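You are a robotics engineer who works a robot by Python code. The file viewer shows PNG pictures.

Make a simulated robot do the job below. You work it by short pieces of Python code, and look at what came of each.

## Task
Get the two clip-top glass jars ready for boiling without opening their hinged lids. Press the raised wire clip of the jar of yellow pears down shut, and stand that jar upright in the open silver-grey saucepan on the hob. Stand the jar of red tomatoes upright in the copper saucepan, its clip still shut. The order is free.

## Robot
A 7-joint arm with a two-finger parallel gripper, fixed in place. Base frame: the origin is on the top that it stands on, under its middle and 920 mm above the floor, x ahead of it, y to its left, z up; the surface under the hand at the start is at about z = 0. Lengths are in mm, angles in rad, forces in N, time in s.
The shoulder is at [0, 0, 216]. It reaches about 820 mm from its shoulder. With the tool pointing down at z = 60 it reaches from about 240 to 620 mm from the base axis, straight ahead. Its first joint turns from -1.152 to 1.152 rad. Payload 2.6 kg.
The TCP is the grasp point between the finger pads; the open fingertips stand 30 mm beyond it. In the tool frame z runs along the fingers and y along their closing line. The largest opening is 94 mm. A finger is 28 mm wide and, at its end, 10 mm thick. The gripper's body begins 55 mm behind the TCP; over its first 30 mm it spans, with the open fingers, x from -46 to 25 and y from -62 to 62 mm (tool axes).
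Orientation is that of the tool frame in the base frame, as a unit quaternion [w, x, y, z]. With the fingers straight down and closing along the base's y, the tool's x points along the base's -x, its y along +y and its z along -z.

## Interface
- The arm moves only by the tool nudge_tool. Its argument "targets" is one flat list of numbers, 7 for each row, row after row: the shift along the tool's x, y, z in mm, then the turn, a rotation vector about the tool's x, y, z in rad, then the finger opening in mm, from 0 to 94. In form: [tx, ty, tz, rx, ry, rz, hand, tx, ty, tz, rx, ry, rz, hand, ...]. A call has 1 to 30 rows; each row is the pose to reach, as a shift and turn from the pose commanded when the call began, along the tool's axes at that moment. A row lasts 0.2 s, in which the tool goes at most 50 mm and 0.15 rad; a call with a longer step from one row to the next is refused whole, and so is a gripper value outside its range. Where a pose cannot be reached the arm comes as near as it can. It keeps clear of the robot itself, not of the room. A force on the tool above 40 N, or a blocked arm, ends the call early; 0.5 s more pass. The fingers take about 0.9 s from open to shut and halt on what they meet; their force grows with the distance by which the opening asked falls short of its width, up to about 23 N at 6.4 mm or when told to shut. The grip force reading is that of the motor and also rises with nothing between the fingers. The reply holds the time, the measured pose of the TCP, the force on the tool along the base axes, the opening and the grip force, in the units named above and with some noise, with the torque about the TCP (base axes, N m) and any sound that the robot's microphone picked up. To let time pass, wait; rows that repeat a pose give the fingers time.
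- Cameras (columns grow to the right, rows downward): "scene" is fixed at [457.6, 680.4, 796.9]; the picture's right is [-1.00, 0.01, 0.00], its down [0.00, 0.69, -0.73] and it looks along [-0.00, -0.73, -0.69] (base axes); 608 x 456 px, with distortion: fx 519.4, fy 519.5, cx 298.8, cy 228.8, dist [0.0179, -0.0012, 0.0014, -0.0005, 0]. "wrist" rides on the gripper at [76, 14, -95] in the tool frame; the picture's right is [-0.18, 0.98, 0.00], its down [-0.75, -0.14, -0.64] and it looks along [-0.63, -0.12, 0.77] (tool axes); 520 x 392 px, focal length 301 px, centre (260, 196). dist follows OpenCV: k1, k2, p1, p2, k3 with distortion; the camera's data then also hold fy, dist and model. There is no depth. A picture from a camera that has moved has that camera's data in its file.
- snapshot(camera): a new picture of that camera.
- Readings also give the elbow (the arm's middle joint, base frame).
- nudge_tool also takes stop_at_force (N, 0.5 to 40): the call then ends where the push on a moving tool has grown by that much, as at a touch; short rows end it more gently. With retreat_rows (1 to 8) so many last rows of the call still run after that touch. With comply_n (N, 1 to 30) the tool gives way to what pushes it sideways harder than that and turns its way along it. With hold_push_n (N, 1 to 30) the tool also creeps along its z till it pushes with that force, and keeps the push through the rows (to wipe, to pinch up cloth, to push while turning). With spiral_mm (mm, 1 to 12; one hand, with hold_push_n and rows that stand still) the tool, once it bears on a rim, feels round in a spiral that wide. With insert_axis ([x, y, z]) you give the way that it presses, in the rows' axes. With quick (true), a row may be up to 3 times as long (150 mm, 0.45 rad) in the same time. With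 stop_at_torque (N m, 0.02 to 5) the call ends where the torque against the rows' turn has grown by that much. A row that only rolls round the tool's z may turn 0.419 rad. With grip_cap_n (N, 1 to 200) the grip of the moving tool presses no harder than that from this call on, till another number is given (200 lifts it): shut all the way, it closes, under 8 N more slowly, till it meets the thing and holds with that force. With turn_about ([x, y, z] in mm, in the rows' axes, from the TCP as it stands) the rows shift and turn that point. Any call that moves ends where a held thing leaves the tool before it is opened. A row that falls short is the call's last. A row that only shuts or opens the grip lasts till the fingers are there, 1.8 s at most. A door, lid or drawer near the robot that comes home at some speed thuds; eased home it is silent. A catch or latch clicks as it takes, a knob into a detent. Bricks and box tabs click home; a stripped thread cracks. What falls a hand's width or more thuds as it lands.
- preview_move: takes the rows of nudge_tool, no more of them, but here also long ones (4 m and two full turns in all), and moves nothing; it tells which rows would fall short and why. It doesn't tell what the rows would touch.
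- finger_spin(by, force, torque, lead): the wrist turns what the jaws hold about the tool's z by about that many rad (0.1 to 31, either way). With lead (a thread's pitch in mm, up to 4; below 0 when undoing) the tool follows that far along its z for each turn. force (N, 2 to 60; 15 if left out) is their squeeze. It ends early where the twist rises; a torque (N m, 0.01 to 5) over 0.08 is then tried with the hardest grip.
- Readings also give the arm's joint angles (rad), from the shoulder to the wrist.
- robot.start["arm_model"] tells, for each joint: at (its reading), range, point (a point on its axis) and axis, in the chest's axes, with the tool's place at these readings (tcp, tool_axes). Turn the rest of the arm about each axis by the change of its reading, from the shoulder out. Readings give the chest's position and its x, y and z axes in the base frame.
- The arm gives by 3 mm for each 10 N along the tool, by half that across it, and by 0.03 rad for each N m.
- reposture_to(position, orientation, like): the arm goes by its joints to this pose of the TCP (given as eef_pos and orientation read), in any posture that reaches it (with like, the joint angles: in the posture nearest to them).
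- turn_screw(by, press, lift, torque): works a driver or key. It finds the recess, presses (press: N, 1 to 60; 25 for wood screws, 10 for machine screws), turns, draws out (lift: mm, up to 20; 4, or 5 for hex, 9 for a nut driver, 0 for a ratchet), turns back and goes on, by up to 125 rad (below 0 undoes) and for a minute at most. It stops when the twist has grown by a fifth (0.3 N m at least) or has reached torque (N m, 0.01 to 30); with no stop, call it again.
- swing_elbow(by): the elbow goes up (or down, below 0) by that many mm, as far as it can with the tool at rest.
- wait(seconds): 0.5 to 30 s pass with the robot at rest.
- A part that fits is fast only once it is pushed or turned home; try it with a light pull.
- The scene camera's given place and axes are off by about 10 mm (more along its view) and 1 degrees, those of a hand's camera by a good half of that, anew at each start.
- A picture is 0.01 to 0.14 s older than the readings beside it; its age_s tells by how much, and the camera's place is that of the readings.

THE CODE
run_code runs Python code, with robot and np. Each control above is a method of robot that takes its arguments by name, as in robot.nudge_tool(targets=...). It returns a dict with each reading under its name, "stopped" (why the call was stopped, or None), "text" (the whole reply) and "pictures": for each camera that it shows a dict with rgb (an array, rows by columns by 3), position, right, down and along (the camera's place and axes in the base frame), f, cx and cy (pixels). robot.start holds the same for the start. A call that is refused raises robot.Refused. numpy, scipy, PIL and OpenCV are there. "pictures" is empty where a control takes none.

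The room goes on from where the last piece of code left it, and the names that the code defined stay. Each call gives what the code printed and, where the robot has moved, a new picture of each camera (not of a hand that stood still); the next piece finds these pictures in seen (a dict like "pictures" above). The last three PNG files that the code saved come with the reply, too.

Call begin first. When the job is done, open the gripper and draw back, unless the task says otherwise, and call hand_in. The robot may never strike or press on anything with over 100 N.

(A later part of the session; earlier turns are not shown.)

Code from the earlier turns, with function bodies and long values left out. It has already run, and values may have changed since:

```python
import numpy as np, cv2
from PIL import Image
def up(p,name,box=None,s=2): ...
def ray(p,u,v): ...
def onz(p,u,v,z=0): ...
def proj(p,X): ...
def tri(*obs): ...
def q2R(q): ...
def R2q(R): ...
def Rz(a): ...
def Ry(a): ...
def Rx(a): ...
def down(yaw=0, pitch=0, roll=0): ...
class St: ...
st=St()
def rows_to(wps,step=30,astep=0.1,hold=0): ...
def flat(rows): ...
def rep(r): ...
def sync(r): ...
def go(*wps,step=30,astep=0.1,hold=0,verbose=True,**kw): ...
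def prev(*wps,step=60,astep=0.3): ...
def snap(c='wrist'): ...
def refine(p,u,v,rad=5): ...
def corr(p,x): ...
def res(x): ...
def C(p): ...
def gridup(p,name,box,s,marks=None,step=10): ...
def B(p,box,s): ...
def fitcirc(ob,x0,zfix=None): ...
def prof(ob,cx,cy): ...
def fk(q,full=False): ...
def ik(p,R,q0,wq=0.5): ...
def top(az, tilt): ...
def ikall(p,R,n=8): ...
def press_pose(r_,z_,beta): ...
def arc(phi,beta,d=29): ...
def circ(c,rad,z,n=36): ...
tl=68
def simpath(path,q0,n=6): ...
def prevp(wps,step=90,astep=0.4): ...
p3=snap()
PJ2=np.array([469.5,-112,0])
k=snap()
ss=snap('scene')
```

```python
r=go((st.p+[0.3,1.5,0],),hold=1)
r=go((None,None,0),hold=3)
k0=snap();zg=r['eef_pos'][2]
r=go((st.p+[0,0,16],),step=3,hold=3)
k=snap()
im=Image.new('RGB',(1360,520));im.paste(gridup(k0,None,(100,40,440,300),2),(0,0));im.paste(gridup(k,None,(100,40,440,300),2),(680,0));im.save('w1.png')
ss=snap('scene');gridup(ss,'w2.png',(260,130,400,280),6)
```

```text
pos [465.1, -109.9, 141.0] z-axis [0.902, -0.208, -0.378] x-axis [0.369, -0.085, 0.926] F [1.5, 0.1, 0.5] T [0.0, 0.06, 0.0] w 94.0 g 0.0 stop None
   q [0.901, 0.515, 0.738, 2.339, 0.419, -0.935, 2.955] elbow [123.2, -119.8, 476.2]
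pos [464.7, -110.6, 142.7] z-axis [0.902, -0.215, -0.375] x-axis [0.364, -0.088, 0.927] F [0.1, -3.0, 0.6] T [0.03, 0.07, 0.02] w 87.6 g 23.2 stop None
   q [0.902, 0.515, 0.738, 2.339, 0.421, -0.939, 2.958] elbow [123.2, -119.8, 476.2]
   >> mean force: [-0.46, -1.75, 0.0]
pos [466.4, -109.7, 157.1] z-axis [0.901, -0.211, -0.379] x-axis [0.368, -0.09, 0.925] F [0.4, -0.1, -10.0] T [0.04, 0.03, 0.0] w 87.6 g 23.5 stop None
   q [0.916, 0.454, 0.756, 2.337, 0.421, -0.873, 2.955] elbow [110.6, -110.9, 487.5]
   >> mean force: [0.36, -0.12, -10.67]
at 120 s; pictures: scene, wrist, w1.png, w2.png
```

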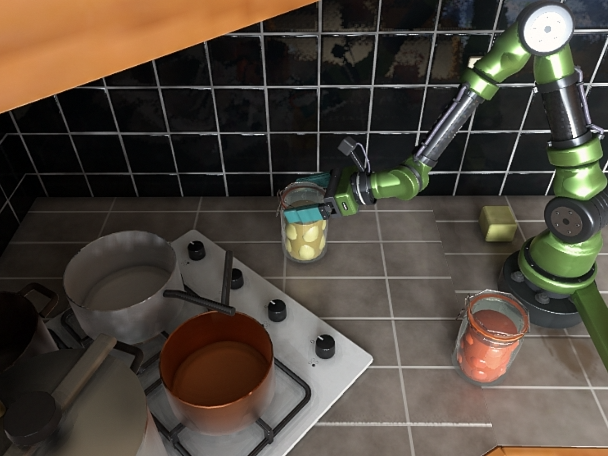

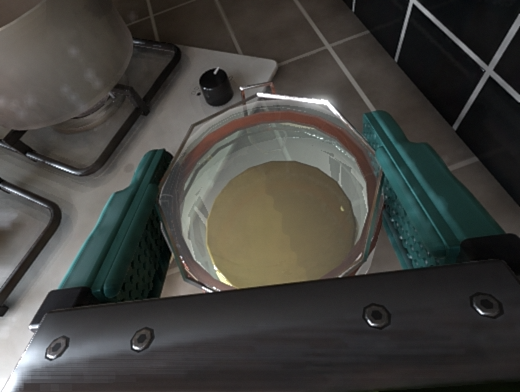

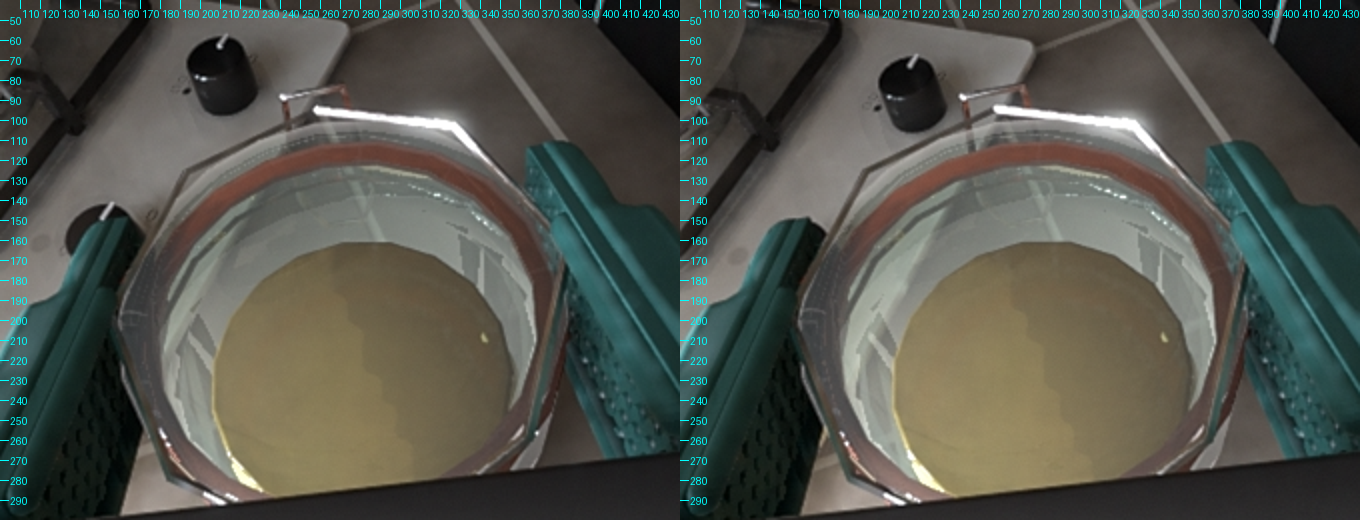

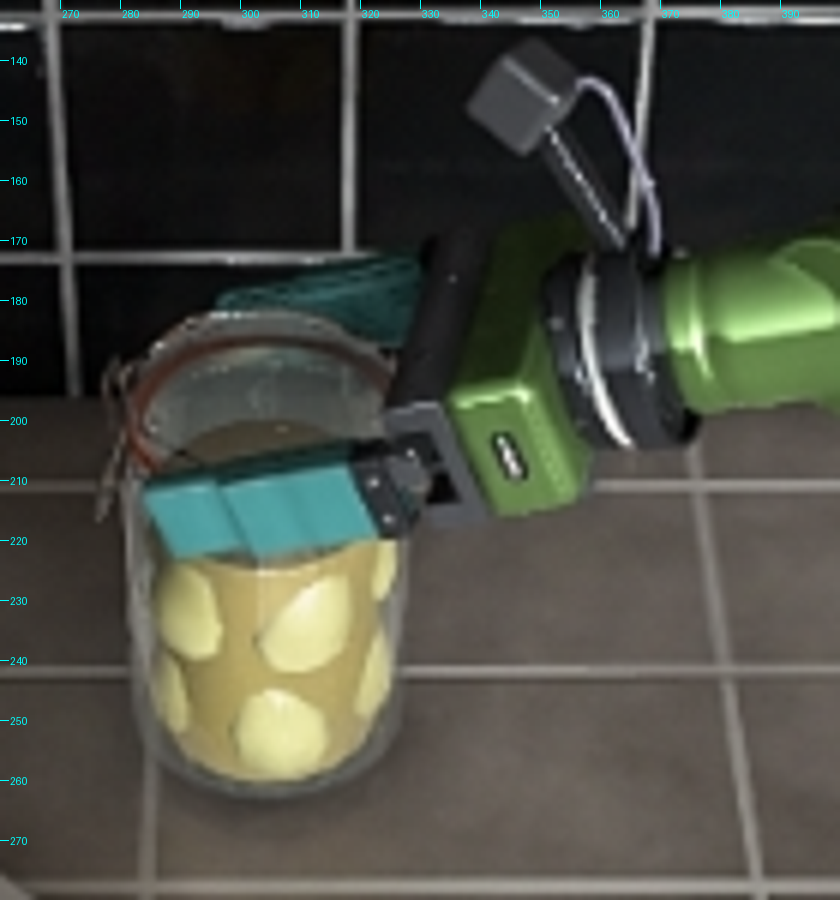

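```python
pa=[([480,-114,240],top(-13,tl)),([560,-80,335],top(-8,tl))]
prevp(pa+[([680,20,335],top(2,tl)),([760,62,325],top(5,tl)),([778,69,313],top(5,tl)),([778,69,195],top(5,tl))],step=40)
r=go(*pa,step=12,astep=0.04,hold=1)
k1=snap()
im=Image.new('RGB',(1360,520));im.paste(gridup(k0,None,(100,40,440,300),2),(0,0));im.paste(gridup(k1,None,(100,40,440,300),2),(680,0));im.save('w1.png')
```

```text
18 rows
every row is in reach
pos [559.6, -81.3, 334.9] z-axis [0.918, -0.133, -0.375] x-axis [0.37, -0.057, 0.927] F [0.3, -0.8, -10.2] T [0.03, 0.07, 0.02] w 87.6 g 23.2 stop None
   q [0.445, 0.202, 0.34, 1.813, 0.836, -0.089, 2.306] elbow [84.9, -30.6, 511.1]
at 125 s; pictures: scene, wrist, w1.png
```

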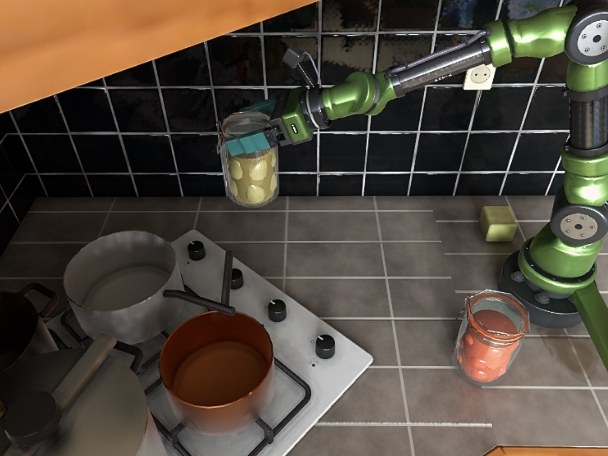

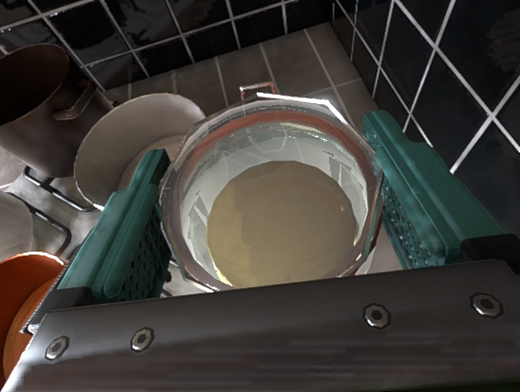

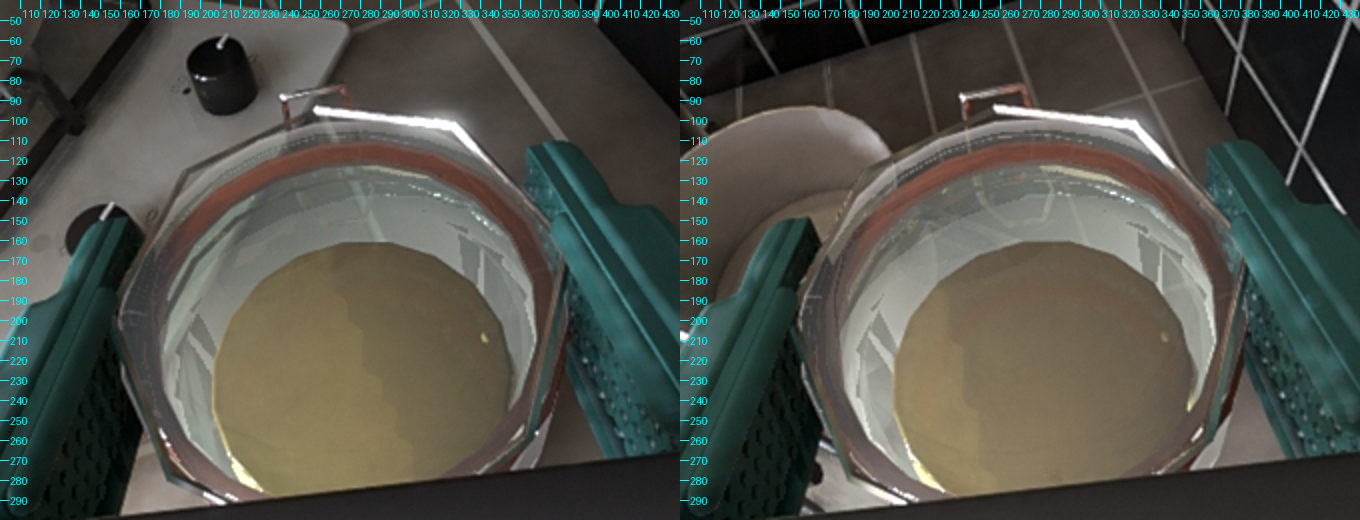

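```python
r=go(([680,15,335],top(1,tl)),([755,60,327],top(5,tl)),step=12,astep=0.04)
r=go(([776,68,315],top(5,tl)),step=4,hold=2)
ss=snap('scene');gridup(ss,'w2.png',(30,130,250,360),4,marks=np.r_[circ([782,69],93,153),circ([780,69],48,173.5)])
```

```text
pos [755.8, 59.4, 325.4] z-axis [0.922, 0.077, -0.38] x-axis [0.379, 0.025, 0.925] F [0.3, 0.3, -11.0] T [-0.02, 0.0, 0.01] w 87.6 g 23.0 stop None
   q [-0.288, 0.963, -0.623, 0.696, 0.777, 0.503, 2.581] elbow [259.3, 56.3, 373.8]
pos [775.9, 67.2, 314.5] z-axis [0.922, 0.077, -0.379] x-axis [0.378, 0.025, 0.925] F [-0.3, -0.2, -9.4] T [-0.01, 0.03, 0.02] w 87.6 g 23.6 stop None
   q [-0.22, 1.138, -0.724, 0.389, 0.712, 0.616, 2.754] elbow [286.6, 45.5, 328.7]
   >> mean force: [0.37, -0.12, -10.86]
at 131 s; pictures: scene, wrist, w2.png
```

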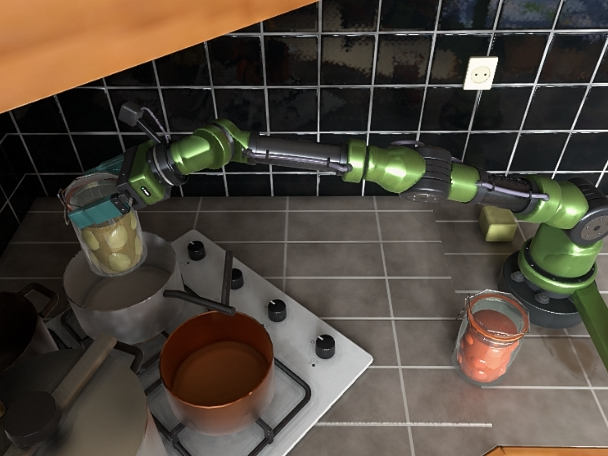

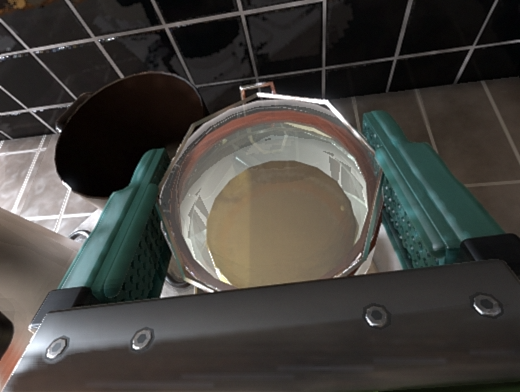

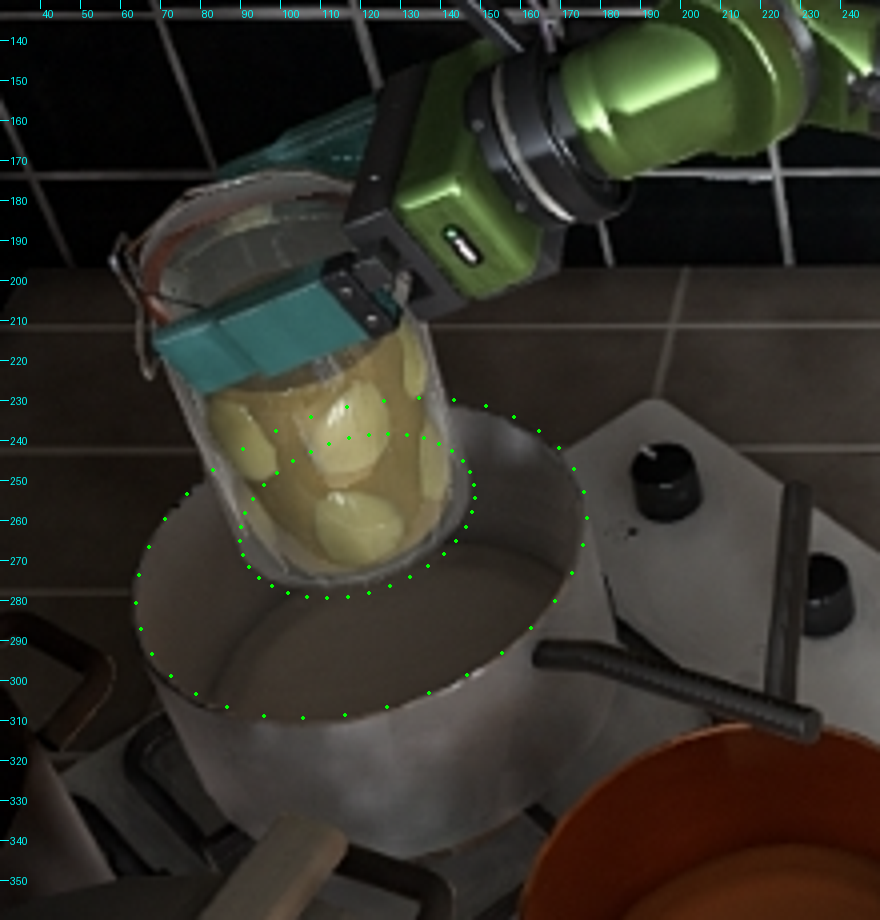

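```python
r=go(([777,68.5,220],),step=5,stop_at_force=5,hold=2)
ss=snap('scene');gridup(ss,'w2.png',(30,150,290,370),4)
```

```text
pos [777.7, 67.3, 218.8] z-axis [0.922, 0.078, -0.379] x-axis [0.378, 0.027, 0.925] F [0.0, -0.6, -11.4] T [-0.03, 0.07, 0.01] w 87.6 g 23.2 stop None
   q [-0.236, 1.112, -0.429, 0.714, 0.895, 0.26, 2.473] elbow [285.7, 55.5, 329.3]
   >> mean force: [0.29, 0.12, -10.77]
at 136 s; pictures: scene, wrist, w2.png
```

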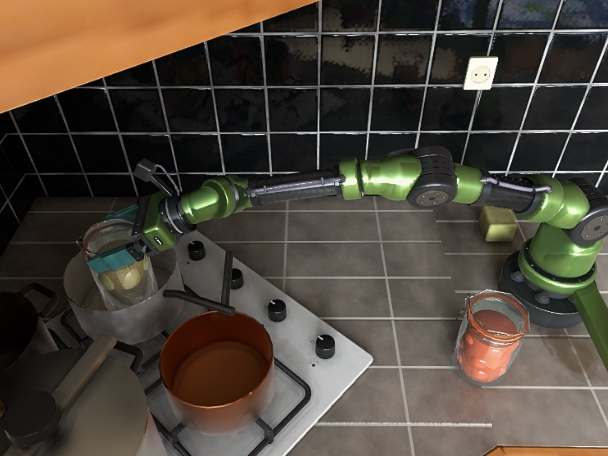

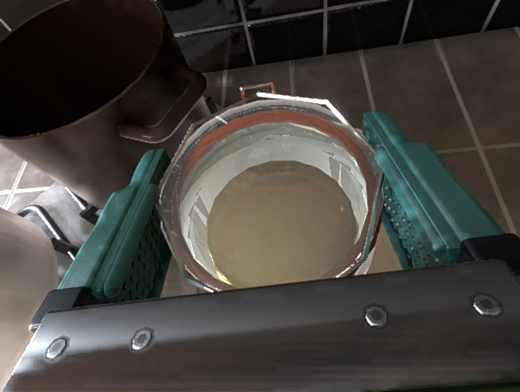

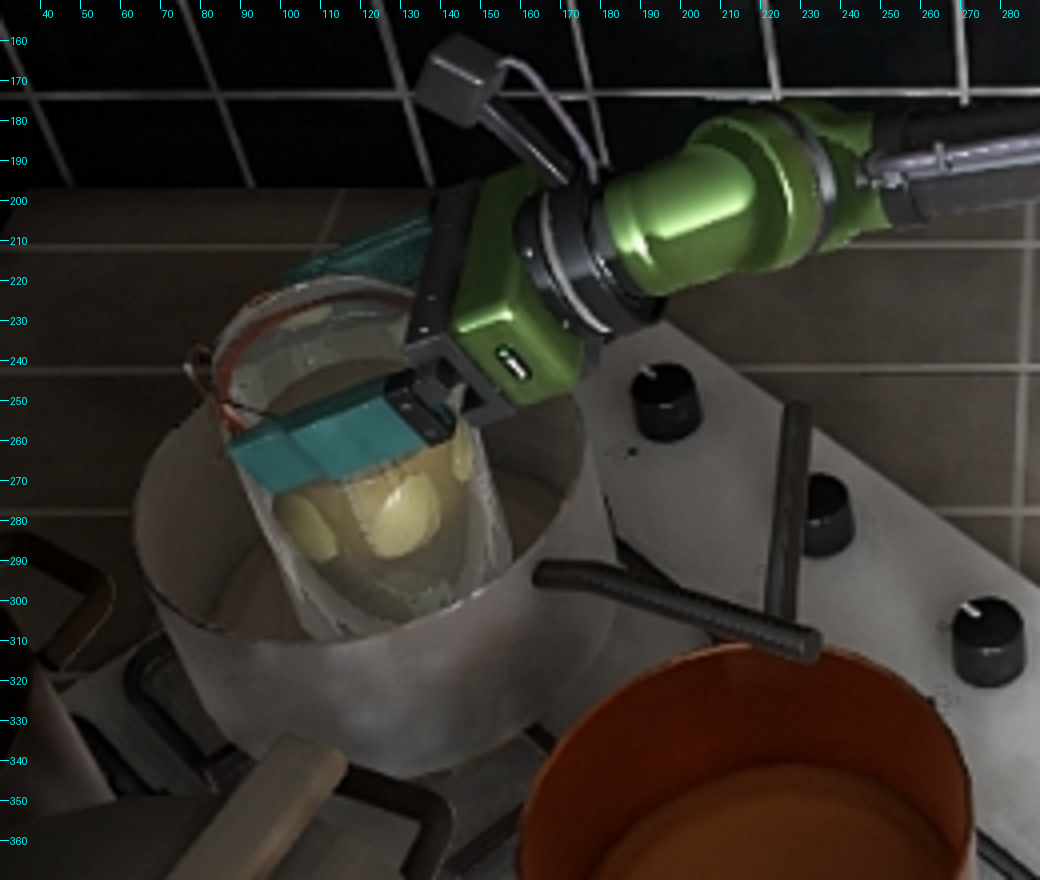

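```python
r=go(([777,68.5,182],),step=1.3,stop_at_force=7)
r=robot.wait(seconds=0.5);rep(r)
ss=snap('scene');gridup(ss,'w2.png',(30,150,290,370),4)
```

```text
pos [777.2, 67.5, 194.7] z-axis [0.923, 0.078, -0.378] x-axis [0.377, 0.03, 0.926] F [-1.2, -0.3, -7.3] T [-0.08, 0.01, -0.04] w 87.6 g 23.4 stop stopped in row 24: the force on the tool changed by as much as was asked; the commanded pose now lies on the row's line, as far along as the tool got
   q [-0.201, 1.115, -0.309, 0.759, 0.934, 0.171, 2.379] elbow [285.1, 51.9, 328.9]
pos [777.2, 67.5, 194.6] z-axis [0.923, 0.078, -0.378] x-axis [0.377, 0.03, 0.926] F [-1.2, -0.6, -7.1] T [-0.15, 0.01, -0.04] w 87.6 g 23.2 stop None
   q [-0.201, 1.115, -0.309, 0.761, 0.934, 0.169, 2.381] elbow [285.1, 51.9, 328.9]
   >> mean force: [-0.34, 0.21, -7.29]
at 142 s; pictures: scene, wrist, w2.png
```

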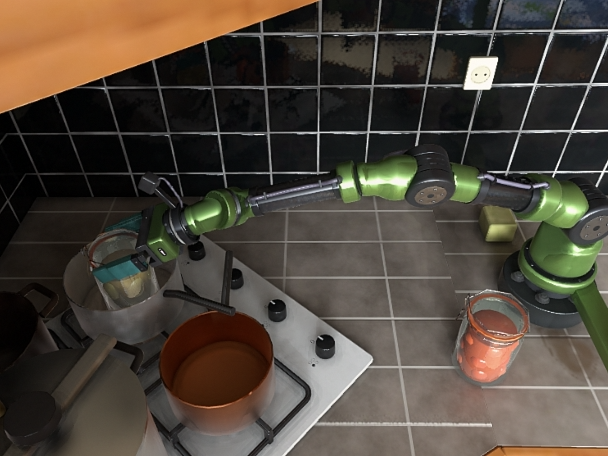

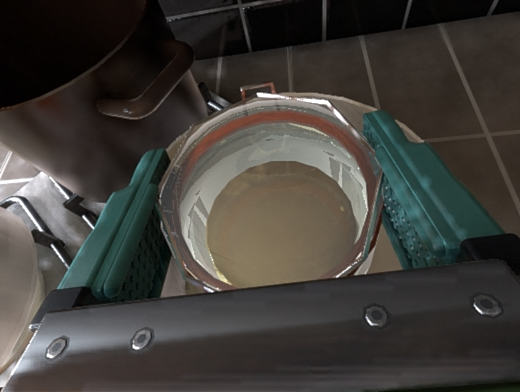

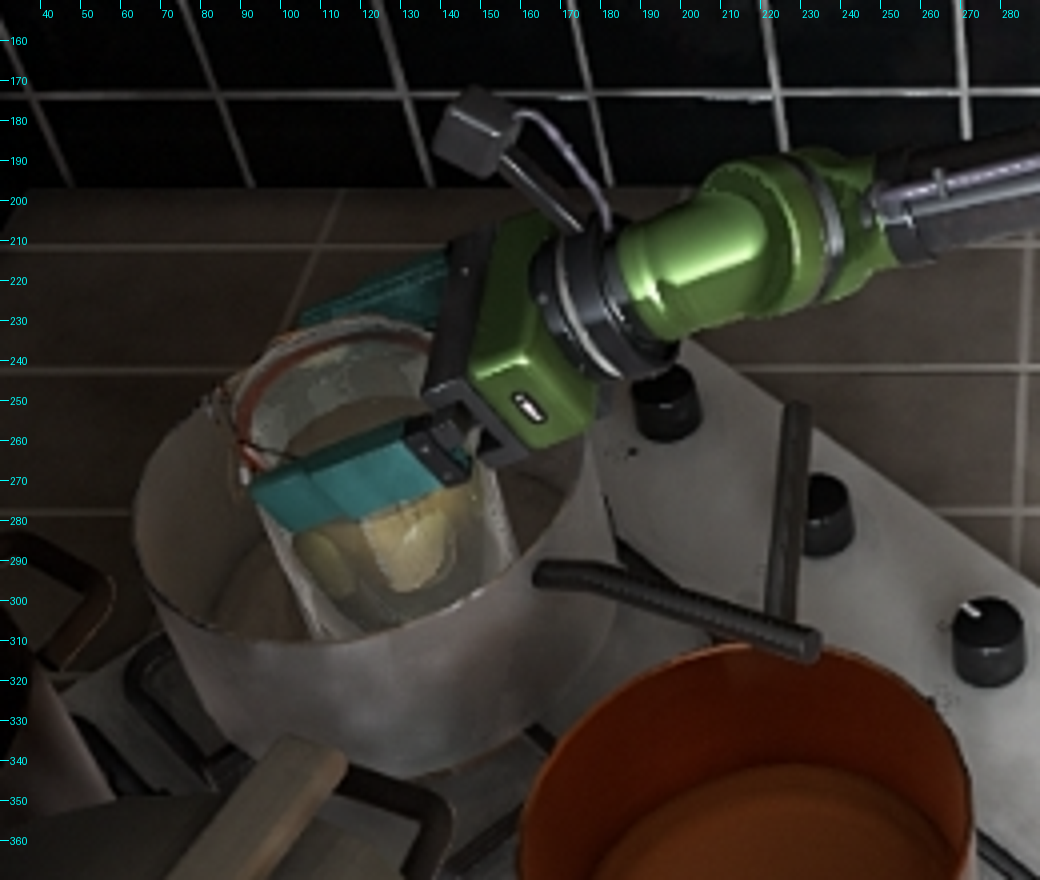

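```python
r=go((st.p+[0,0,-1.5],),step=1,hold=3)
r=go((None,None,94),hold=3)
r=go((st.p+[-6,-0.5,55],),step=4,hold=1,stop_at_force=4)
k=snap();gridup(k,'w1.png',(100,60,440,300),3)
ss=snap('scene');gridup(ss,'w2.png',(30,150,290,370),4)
```

```text
pos [777.3, 67.7, 194.6] z-axis [0.923, 0.075, -0.376] x-axis [0.375, 0.029, 0.926] F [0.4, 0.5, -3.3] T [-0.12, 0.06, 0.02] w 87.6 g 22.6 stop None
   q [-0.201, 1.115, -0.305, 0.761, 0.935, 0.168, 2.377] elbow [284.6, 48.0, 326.6]
   >> mean force: [-0.36, -0.1, -4.05]
pos [777.7, 67.6, 194.6] z-axis [0.923, 0.078, -0.378] x-axis [0.377, 0.03, 0.926] F [0.2, 0.0, 0.0] T [0.01, 0.0, 0.03] w 93.7 g 0.0 stop None
   q [-0.202, 1.119, -0.316, 0.754, 0.934, 0.175, 2.384] elbow [284.7, 48.7, 328.7]
   >> mean force: [-0.15, 0.01, -1.12]
pos [771.3, 67.1, 249.2] z-axis [0.923, 0.078, -0.378] x-axis [0.377, 0.03, 0.926] F [0.3, 0.2, -0.6] T [-0.01, -0.01, 0.05] w 93.7 g 0.0 stop None
   q [-0.26, 1.056, -0.483, 0.74, 0.873, 0.314, 2.496] elbow [276.5, 63.2, 346.9]
at 148 s; pictures: scene, wrist, w1.png, w2.png
```

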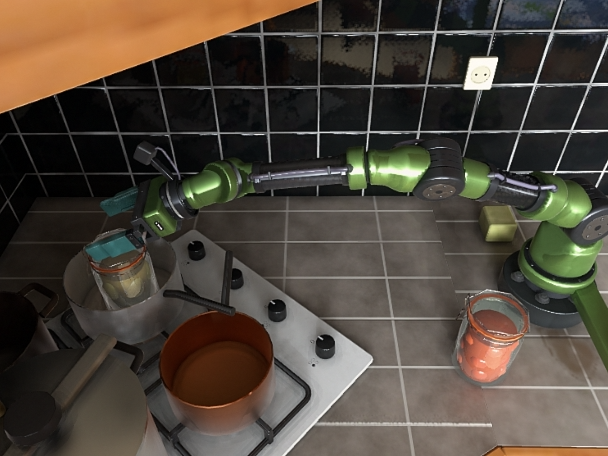

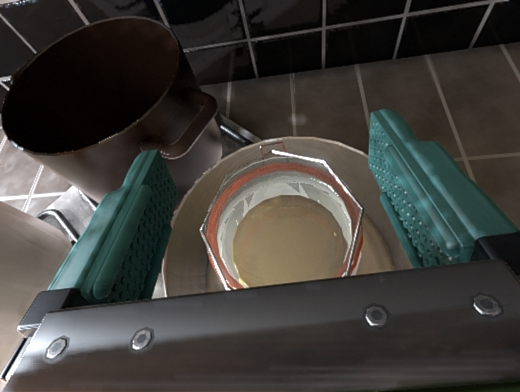

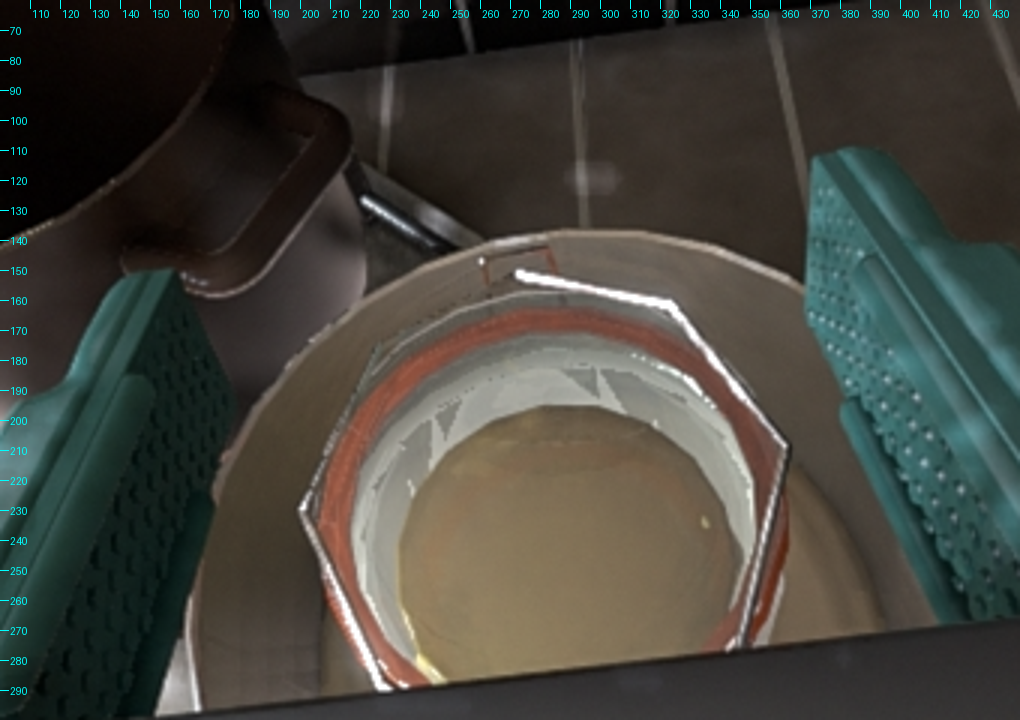

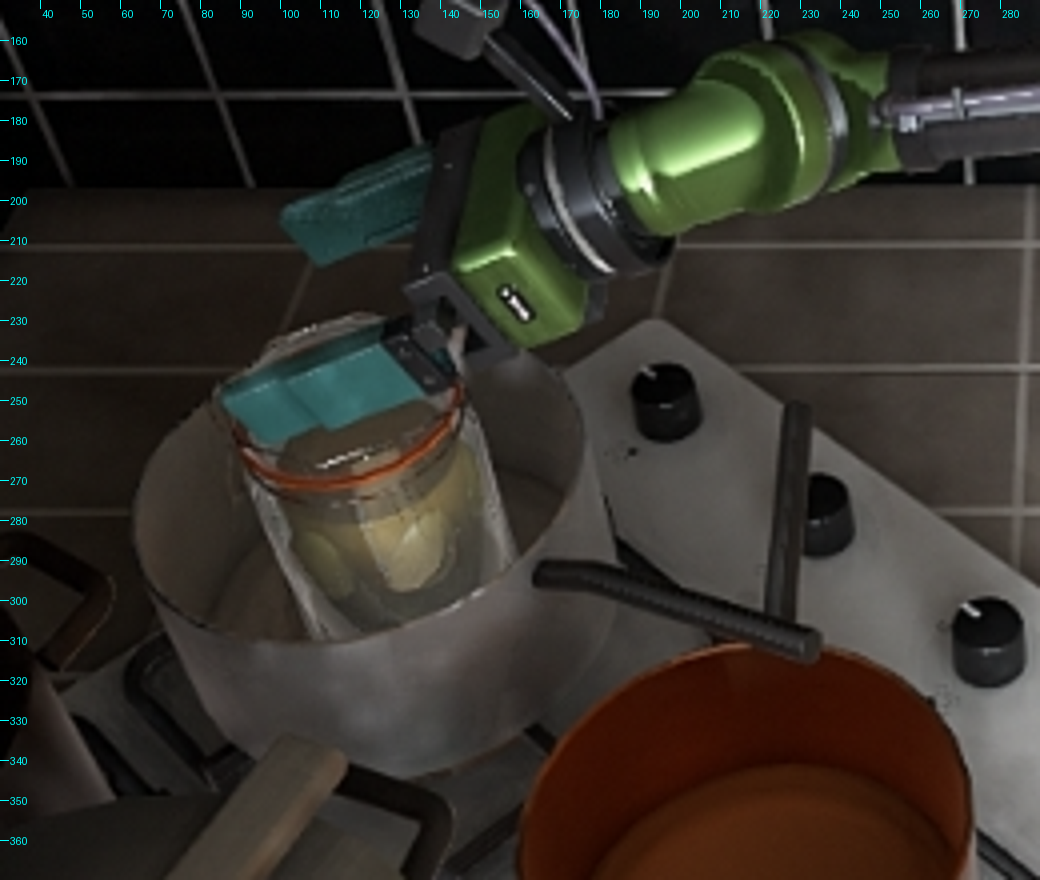

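```python
r=go(([740,60,300],),([600,40,340],top(5,55)),([450,60,340],top(15,40)),step=25,astep=0.07)
TJ=np.array([161.2,163,0]);az=142;tt=40
dv=np.array([np.cos(np.radians(az)),np.sin(np.radians(az)),0])
G=TJ-8*dv+[0,0,153]
pre=[([380,110,320],top(60,tt)),([280,130,290],top(110,tt)),(G-15*dv+[0,0,70],top(az,tt))]
CP=np.array([607,247,0]);d2=np.array([np.cos(np.radians(22)),np.sin(np.radians(22)),0])
post=[(G+[0,0,40],top(az,tt)),([270,170,240],top(110,tt)),([400,190,330],top(60,tt)),([500,220,345],top(22,tt)),(CP-8*d2+[0,0,345],top(22,tt)),(CP-8*d2+[0,0,205],top(22,tt))]
r=prevp(pre+[(G,top(az,tt))]+post)
simpath([(st.p,st.R)]+pre+[(G,top(az,tt))]+post,st.last['joint angles'])
```

```text
pos [447.9, 59.8, 339.0] z-axis [0.627, 0.165, -0.761] x-axis [0.736, 0.195, 0.649] F [-0.3, 0.8, -1.0] T [0.01, -0.01, -0.01] w 93.7 g 0.2 stop None
   q [-0.904, -0.063, -0.785, 1.815, -0.113, 0.785, 2.73] elbow [14.8, -9.7, 525.7]
20 rows
every row is in reach
[-0.9, -0.05, -0.79, 1.81, -0.1, 0.8, 2.72] 0.0
[-1.1, -0.13, -1.02, 1.9, 0.26, 1.14, 1.6] 0.0 0.2
[-1.1, -0.03, -1.05, 1.95, 0.09, 1.78, 0.57] 0.0 0.19
[-1.1, -0.06, -0.83, 2.2, -0.03, 1.74, 0.22] 0.0 0.07
[-1.07, 0.13, -0.82, 2.34, 0.21, 1.52, 0.08] 0.0 0.04
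[-1.09, -0.01, -0.8, 2.29, 0.08, 1.61, 0.21] 0.0 0.02
[-1.02, 0.04, -0.88, 2.08, 0.28, 1.55, 0.6] 0.0 0.08
[-1.07, 0.04, -0.87, 1.77, 0.37, 1.1, 1.72] 0.0 0.21
[-1.1, 0.36, -0.9, 1.44, 0.2, 0.93, 2.64] 0.0 0.16
[-0.71, 0.74, -0.77, 0.83, 0.33, 1.21, 2.56] 0.0 0.13
[-0.76, 0.77, -0.65, 1.24, 0.57, 0.72, 2.51] 0.0 0.1
at 151 s; pictures: scene, wrist
```

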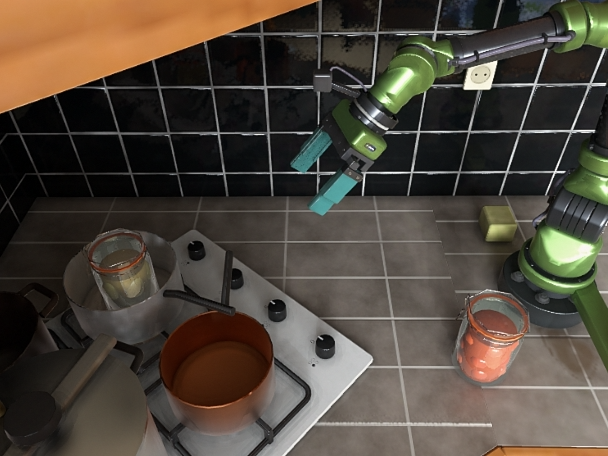

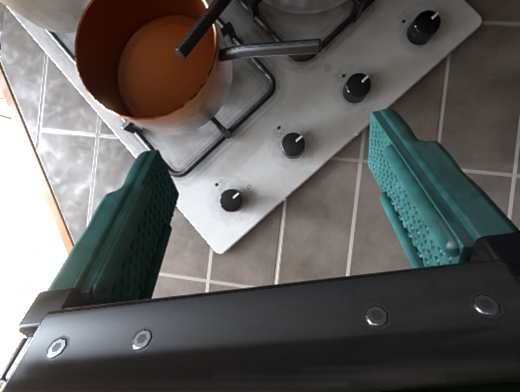

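```python
r=go(*pre,step=25,astep=0.08)
r=go((G-8*dv+[0,0,42],),step=8,hold=2,stop_at_force=4)
k=snap();gridup(k,'w1.png',(130,60,410,300),4,marks=np.r_[circ(TJ,46.5,133)])
```

```text
pos [180.2, 147.7, 223.1] z-axis [-0.506, 0.394, -0.767] x-axis [-0.603, 0.474, 0.641] F [0.1, 0.8, 0.2] T [-0.01, 0.03, 0.01] w 93.7 g 0.1 stop None
   q [-0.983, -0.047, -0.728, 2.199, -0.031, 1.756, 0.199] elbow [19.6, -4.8, 526.1]
pos [173.8, 152.5, 195.5] z-axis [-0.504, 0.395, -0.768] x-axis [-0.604, 0.474, 0.64] F [-1.2, 0.1, 0.3] T [0.04, -0.03, -0.01] w 93.7 g 0.1 stop None
   q [-0.977, 0.003, -0.716, 2.264, 0.059, 1.644, 0.182] elbow [25.6, 7.9, 526.3]
   >> mean force: [0.12, 0.44, 0.15]
at 159 s; pictures: scene, wrist, w1.png
```

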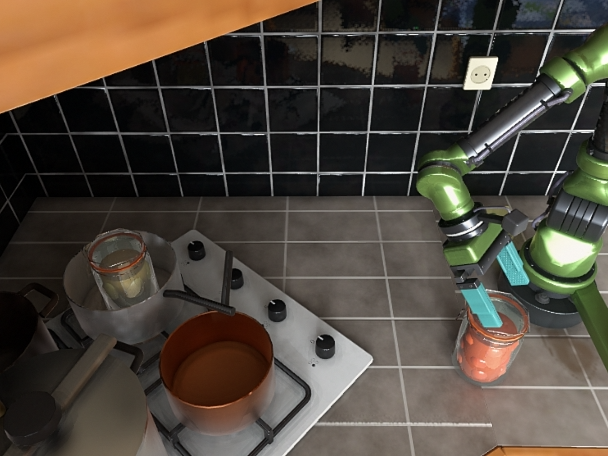

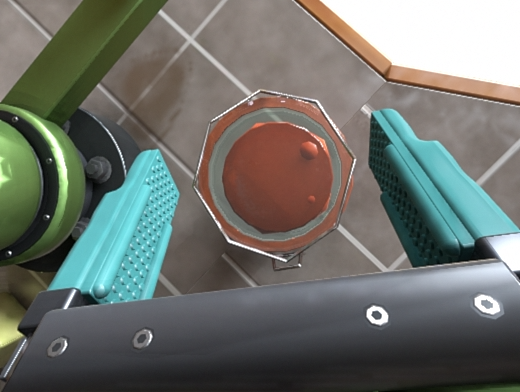

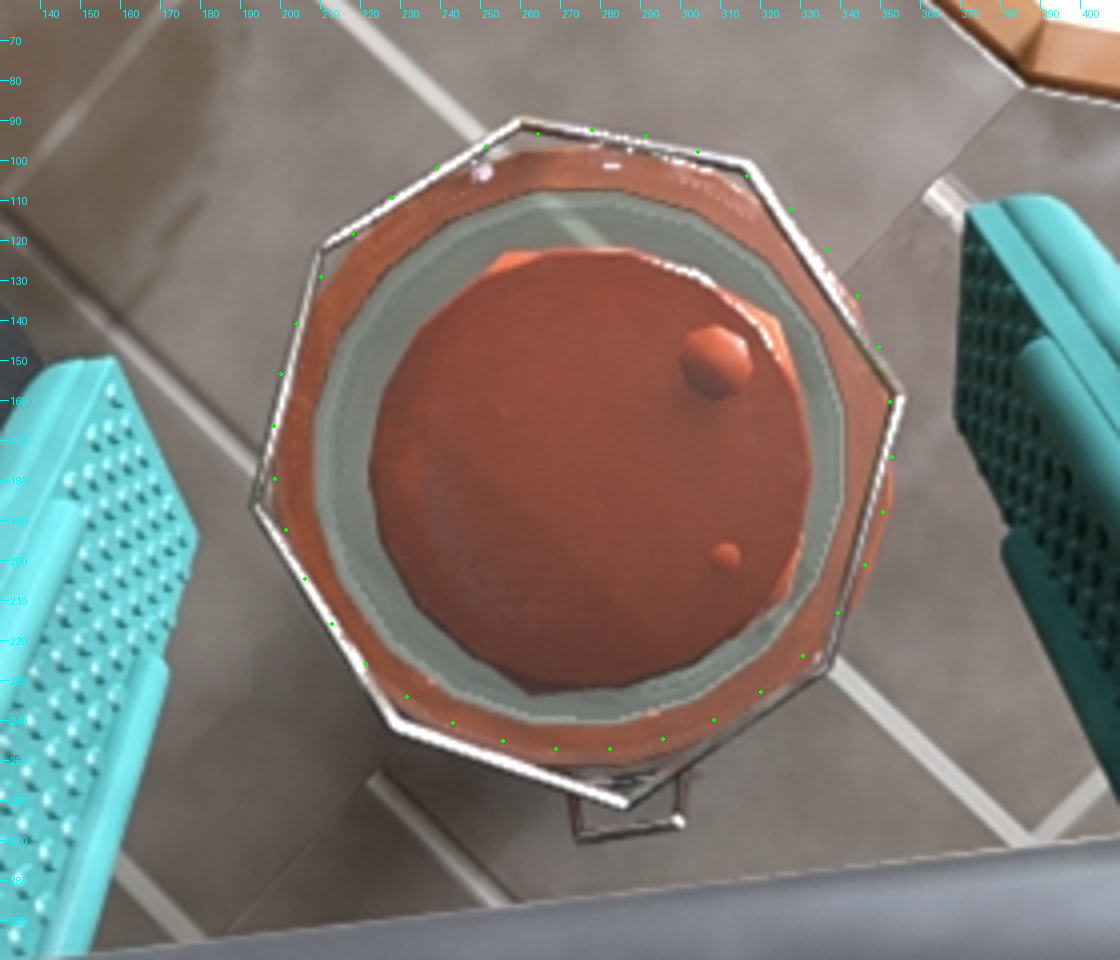

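```python
sync(st.last)
TJ=TJ-2.5*dv;G=TJ-8*dv+[0,0,153]
r=go((G+[0,0,25],top(az,tt)),(G,),step=3,hold=2,stop_at_force=3)
k=snap();gridup(k,'w1.png',(100,40,440,320),3,marks=np.r_[circ(TJ,46.5,134)])
ss=snap('scene');gridup(ss,'w2.png',(410,230,560,400),5)
```

```text
pos [169.6, 156.1, 152.2] z-axis [-0.504, 0.395, -0.768] x-axis [-0.604, 0.474, 0.64] F [0.0, -0.2, -0.3] T [0.0, 0.03, -0.03] w 93.7 g 0.0 stop None
   q [-0.955, 0.124, -0.705, 2.334, 0.197, 1.515, 0.087] elbow [47.3, 36.4, 522.2]
   >> mean force: [0.09, 0.03, -0.09]
at 163 s; pictures: scene, wrist, w1.png, w2.png
```

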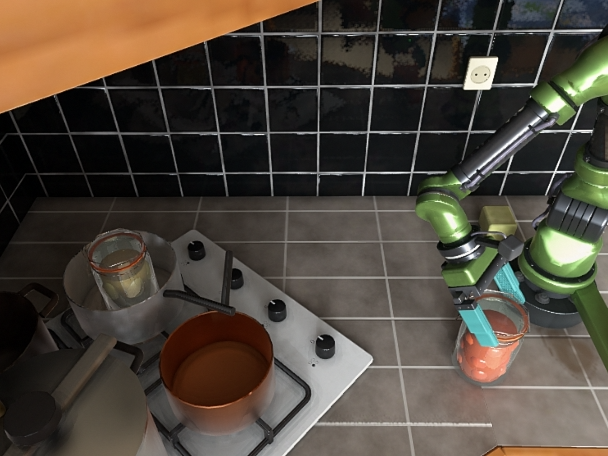

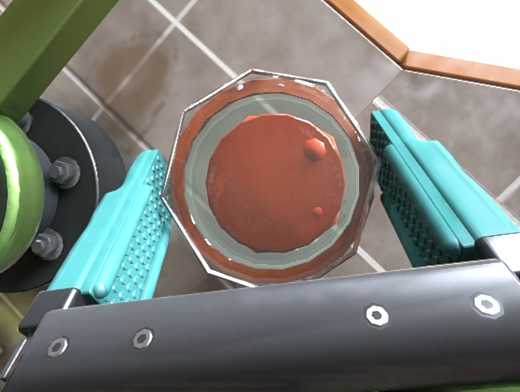

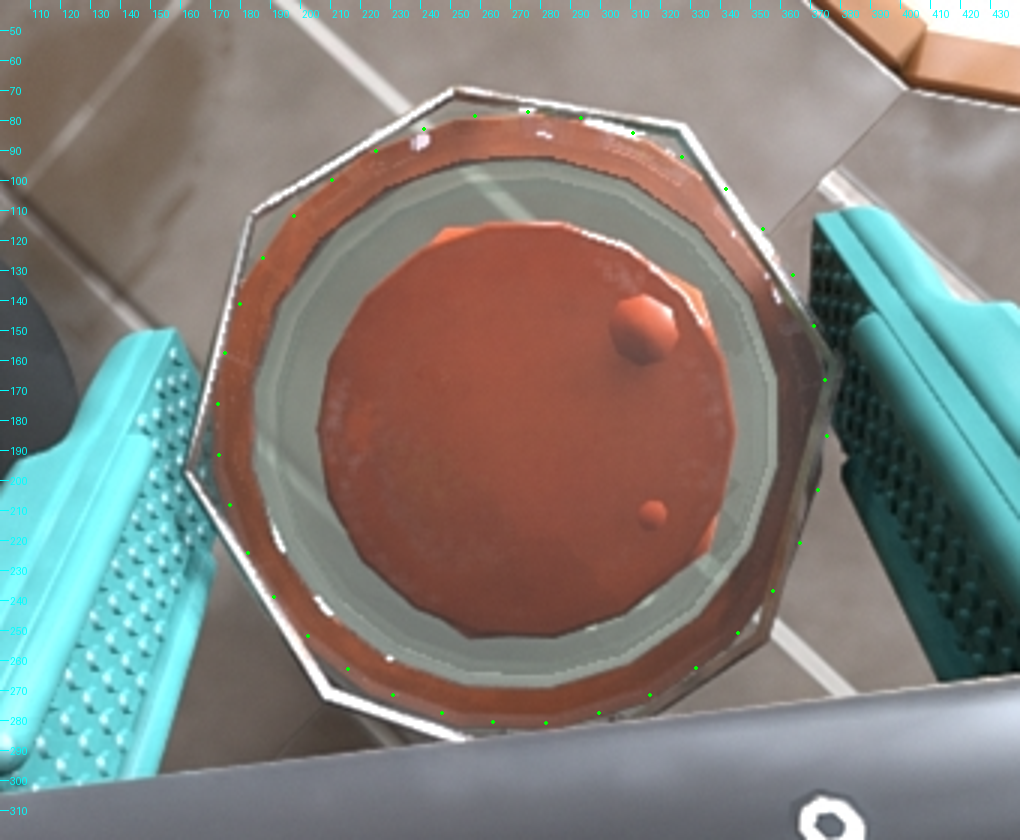

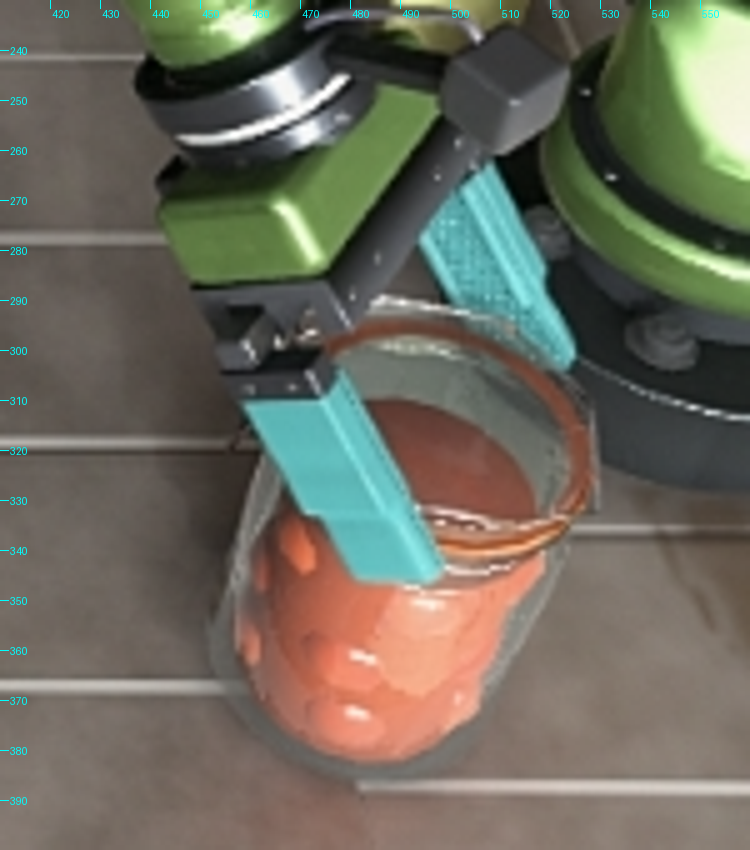

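```python
r=go((None,None,0),hold=3)
k0=snap()
r=go((st.p+[0,0,16],),step=3,hold=3)
k=snap()
im=Image.new('RGB',(1360,520));im.paste(gridup(k0,None,(100,40,440,300),2),(0,0));im.paste(gridup(k,None,(100,40,440,300),2),(680,0));im.save('w1.png')
r=prevp(post)
```

```text
pos [169.7, 156.3, 152.3] z-axis [-0.507, 0.393, -0.767] x-axis [-0.605, 0.471, 0.642] F [0.5, -0.4, -0.2] T [0.02, -0.01, -0.05] w 87.7 g 23.0 stop None
   q [-0.953, 0.126, -0.703, 2.332, 0.195, 1.517, 0.086] elbow [47.3, 36.4, 522.2]
   >> mean force: [0.13, -0.07, 0.36]
pos [168.8, 157.3, 168.9] z-axis [-0.509, 0.396, -0.764] x-axis [-0.604, 0.467, 0.645] F [0.6, -0.5, -10.0] T [-0.08, -0.06, -0.02] w 87.7 g 23.4 stop None
   q [-0.956, 0.079, -0.698, 2.311, 0.147, 1.564, 0.122] elbow [40.3, 26.0, 525.9]
   >> mean force: [-0.02, -0.17, -10.55]
12 rows
every row is in reach
at 166 s; pictures: scene, wrist, w1.png
```

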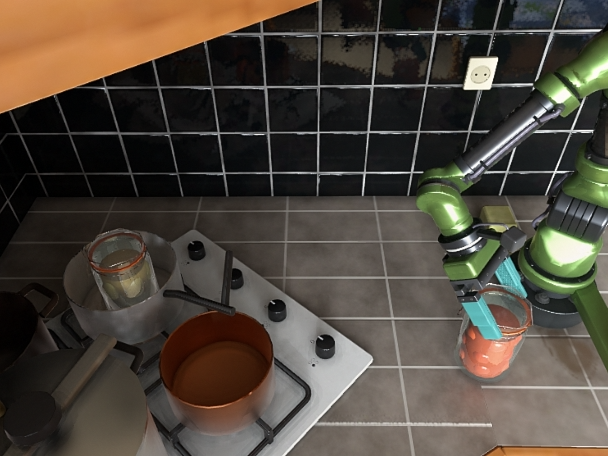

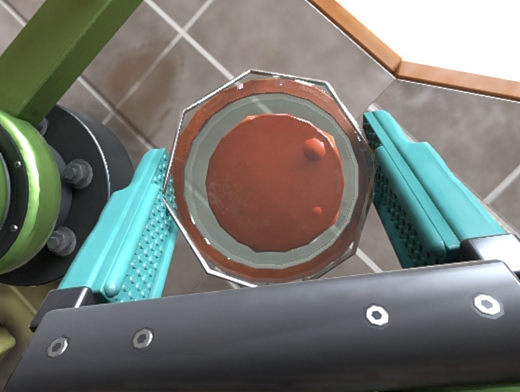

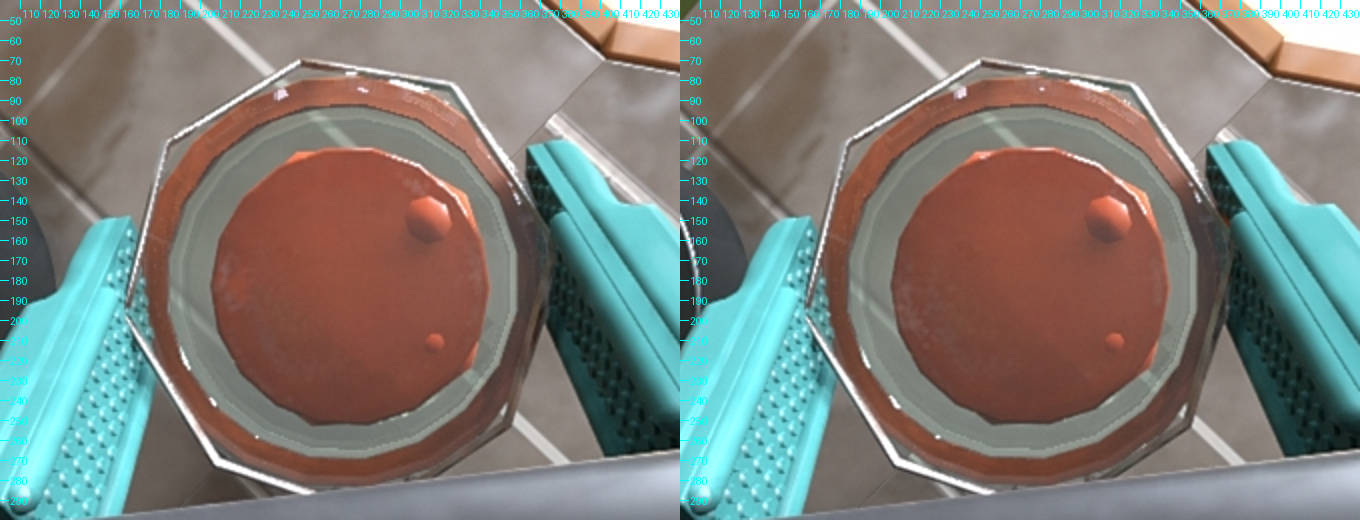

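```python
r=go(*post[:3],step=12,astep=0.06)
r=go(post[3],step=12,astep=0.06,hold=2)
k1=snap()
im=Image.new('RGB',(1360,520));im.paste(gridup(k0,None,(100,40,440,300),2),(0,0));im.paste(gridup(k1,None,(100,40,440,300),2),(680,0));im.save('w1.png')
gridup(k1,'w2.png',(0,0,520,300),2.5,marks=np.r_[circ([600,235],83,137),[[578,177,168]]],step=20)
```

```text
pos [400.0, 190.0, 329.2] z-axis [0.321, 0.562, -0.763] x-axis [0.379, 0.662, 0.647] F [0.3, -0.7, -10.7] T [-0.09, 0.06, 0.01] w 87.7 g 23.2 stop None
   q [-0.885, 0.033, -0.674, 1.777, 0.374, 1.098, 1.714] elbow [33.9, 15.5, 525.8]
pos [499.3, 220.2, 343.5] z-axis [0.592, 0.247, -0.767] x-axis [0.711, 0.289, 0.641] F [-0.5, 0.0, -10.8] T [-0.07, 0.04, -0.01] w 87.7 g 23.0 stop None
   q [-0.925, 0.309, -0.654, 1.435, 0.063, 0.897, 2.738] elbow [84.8, 80.5, 505.9]
   >> mean force: [0.63, 0.42, -10.81]
at 175 s; pictures: scene, wrist, w1.png, w2.png
```

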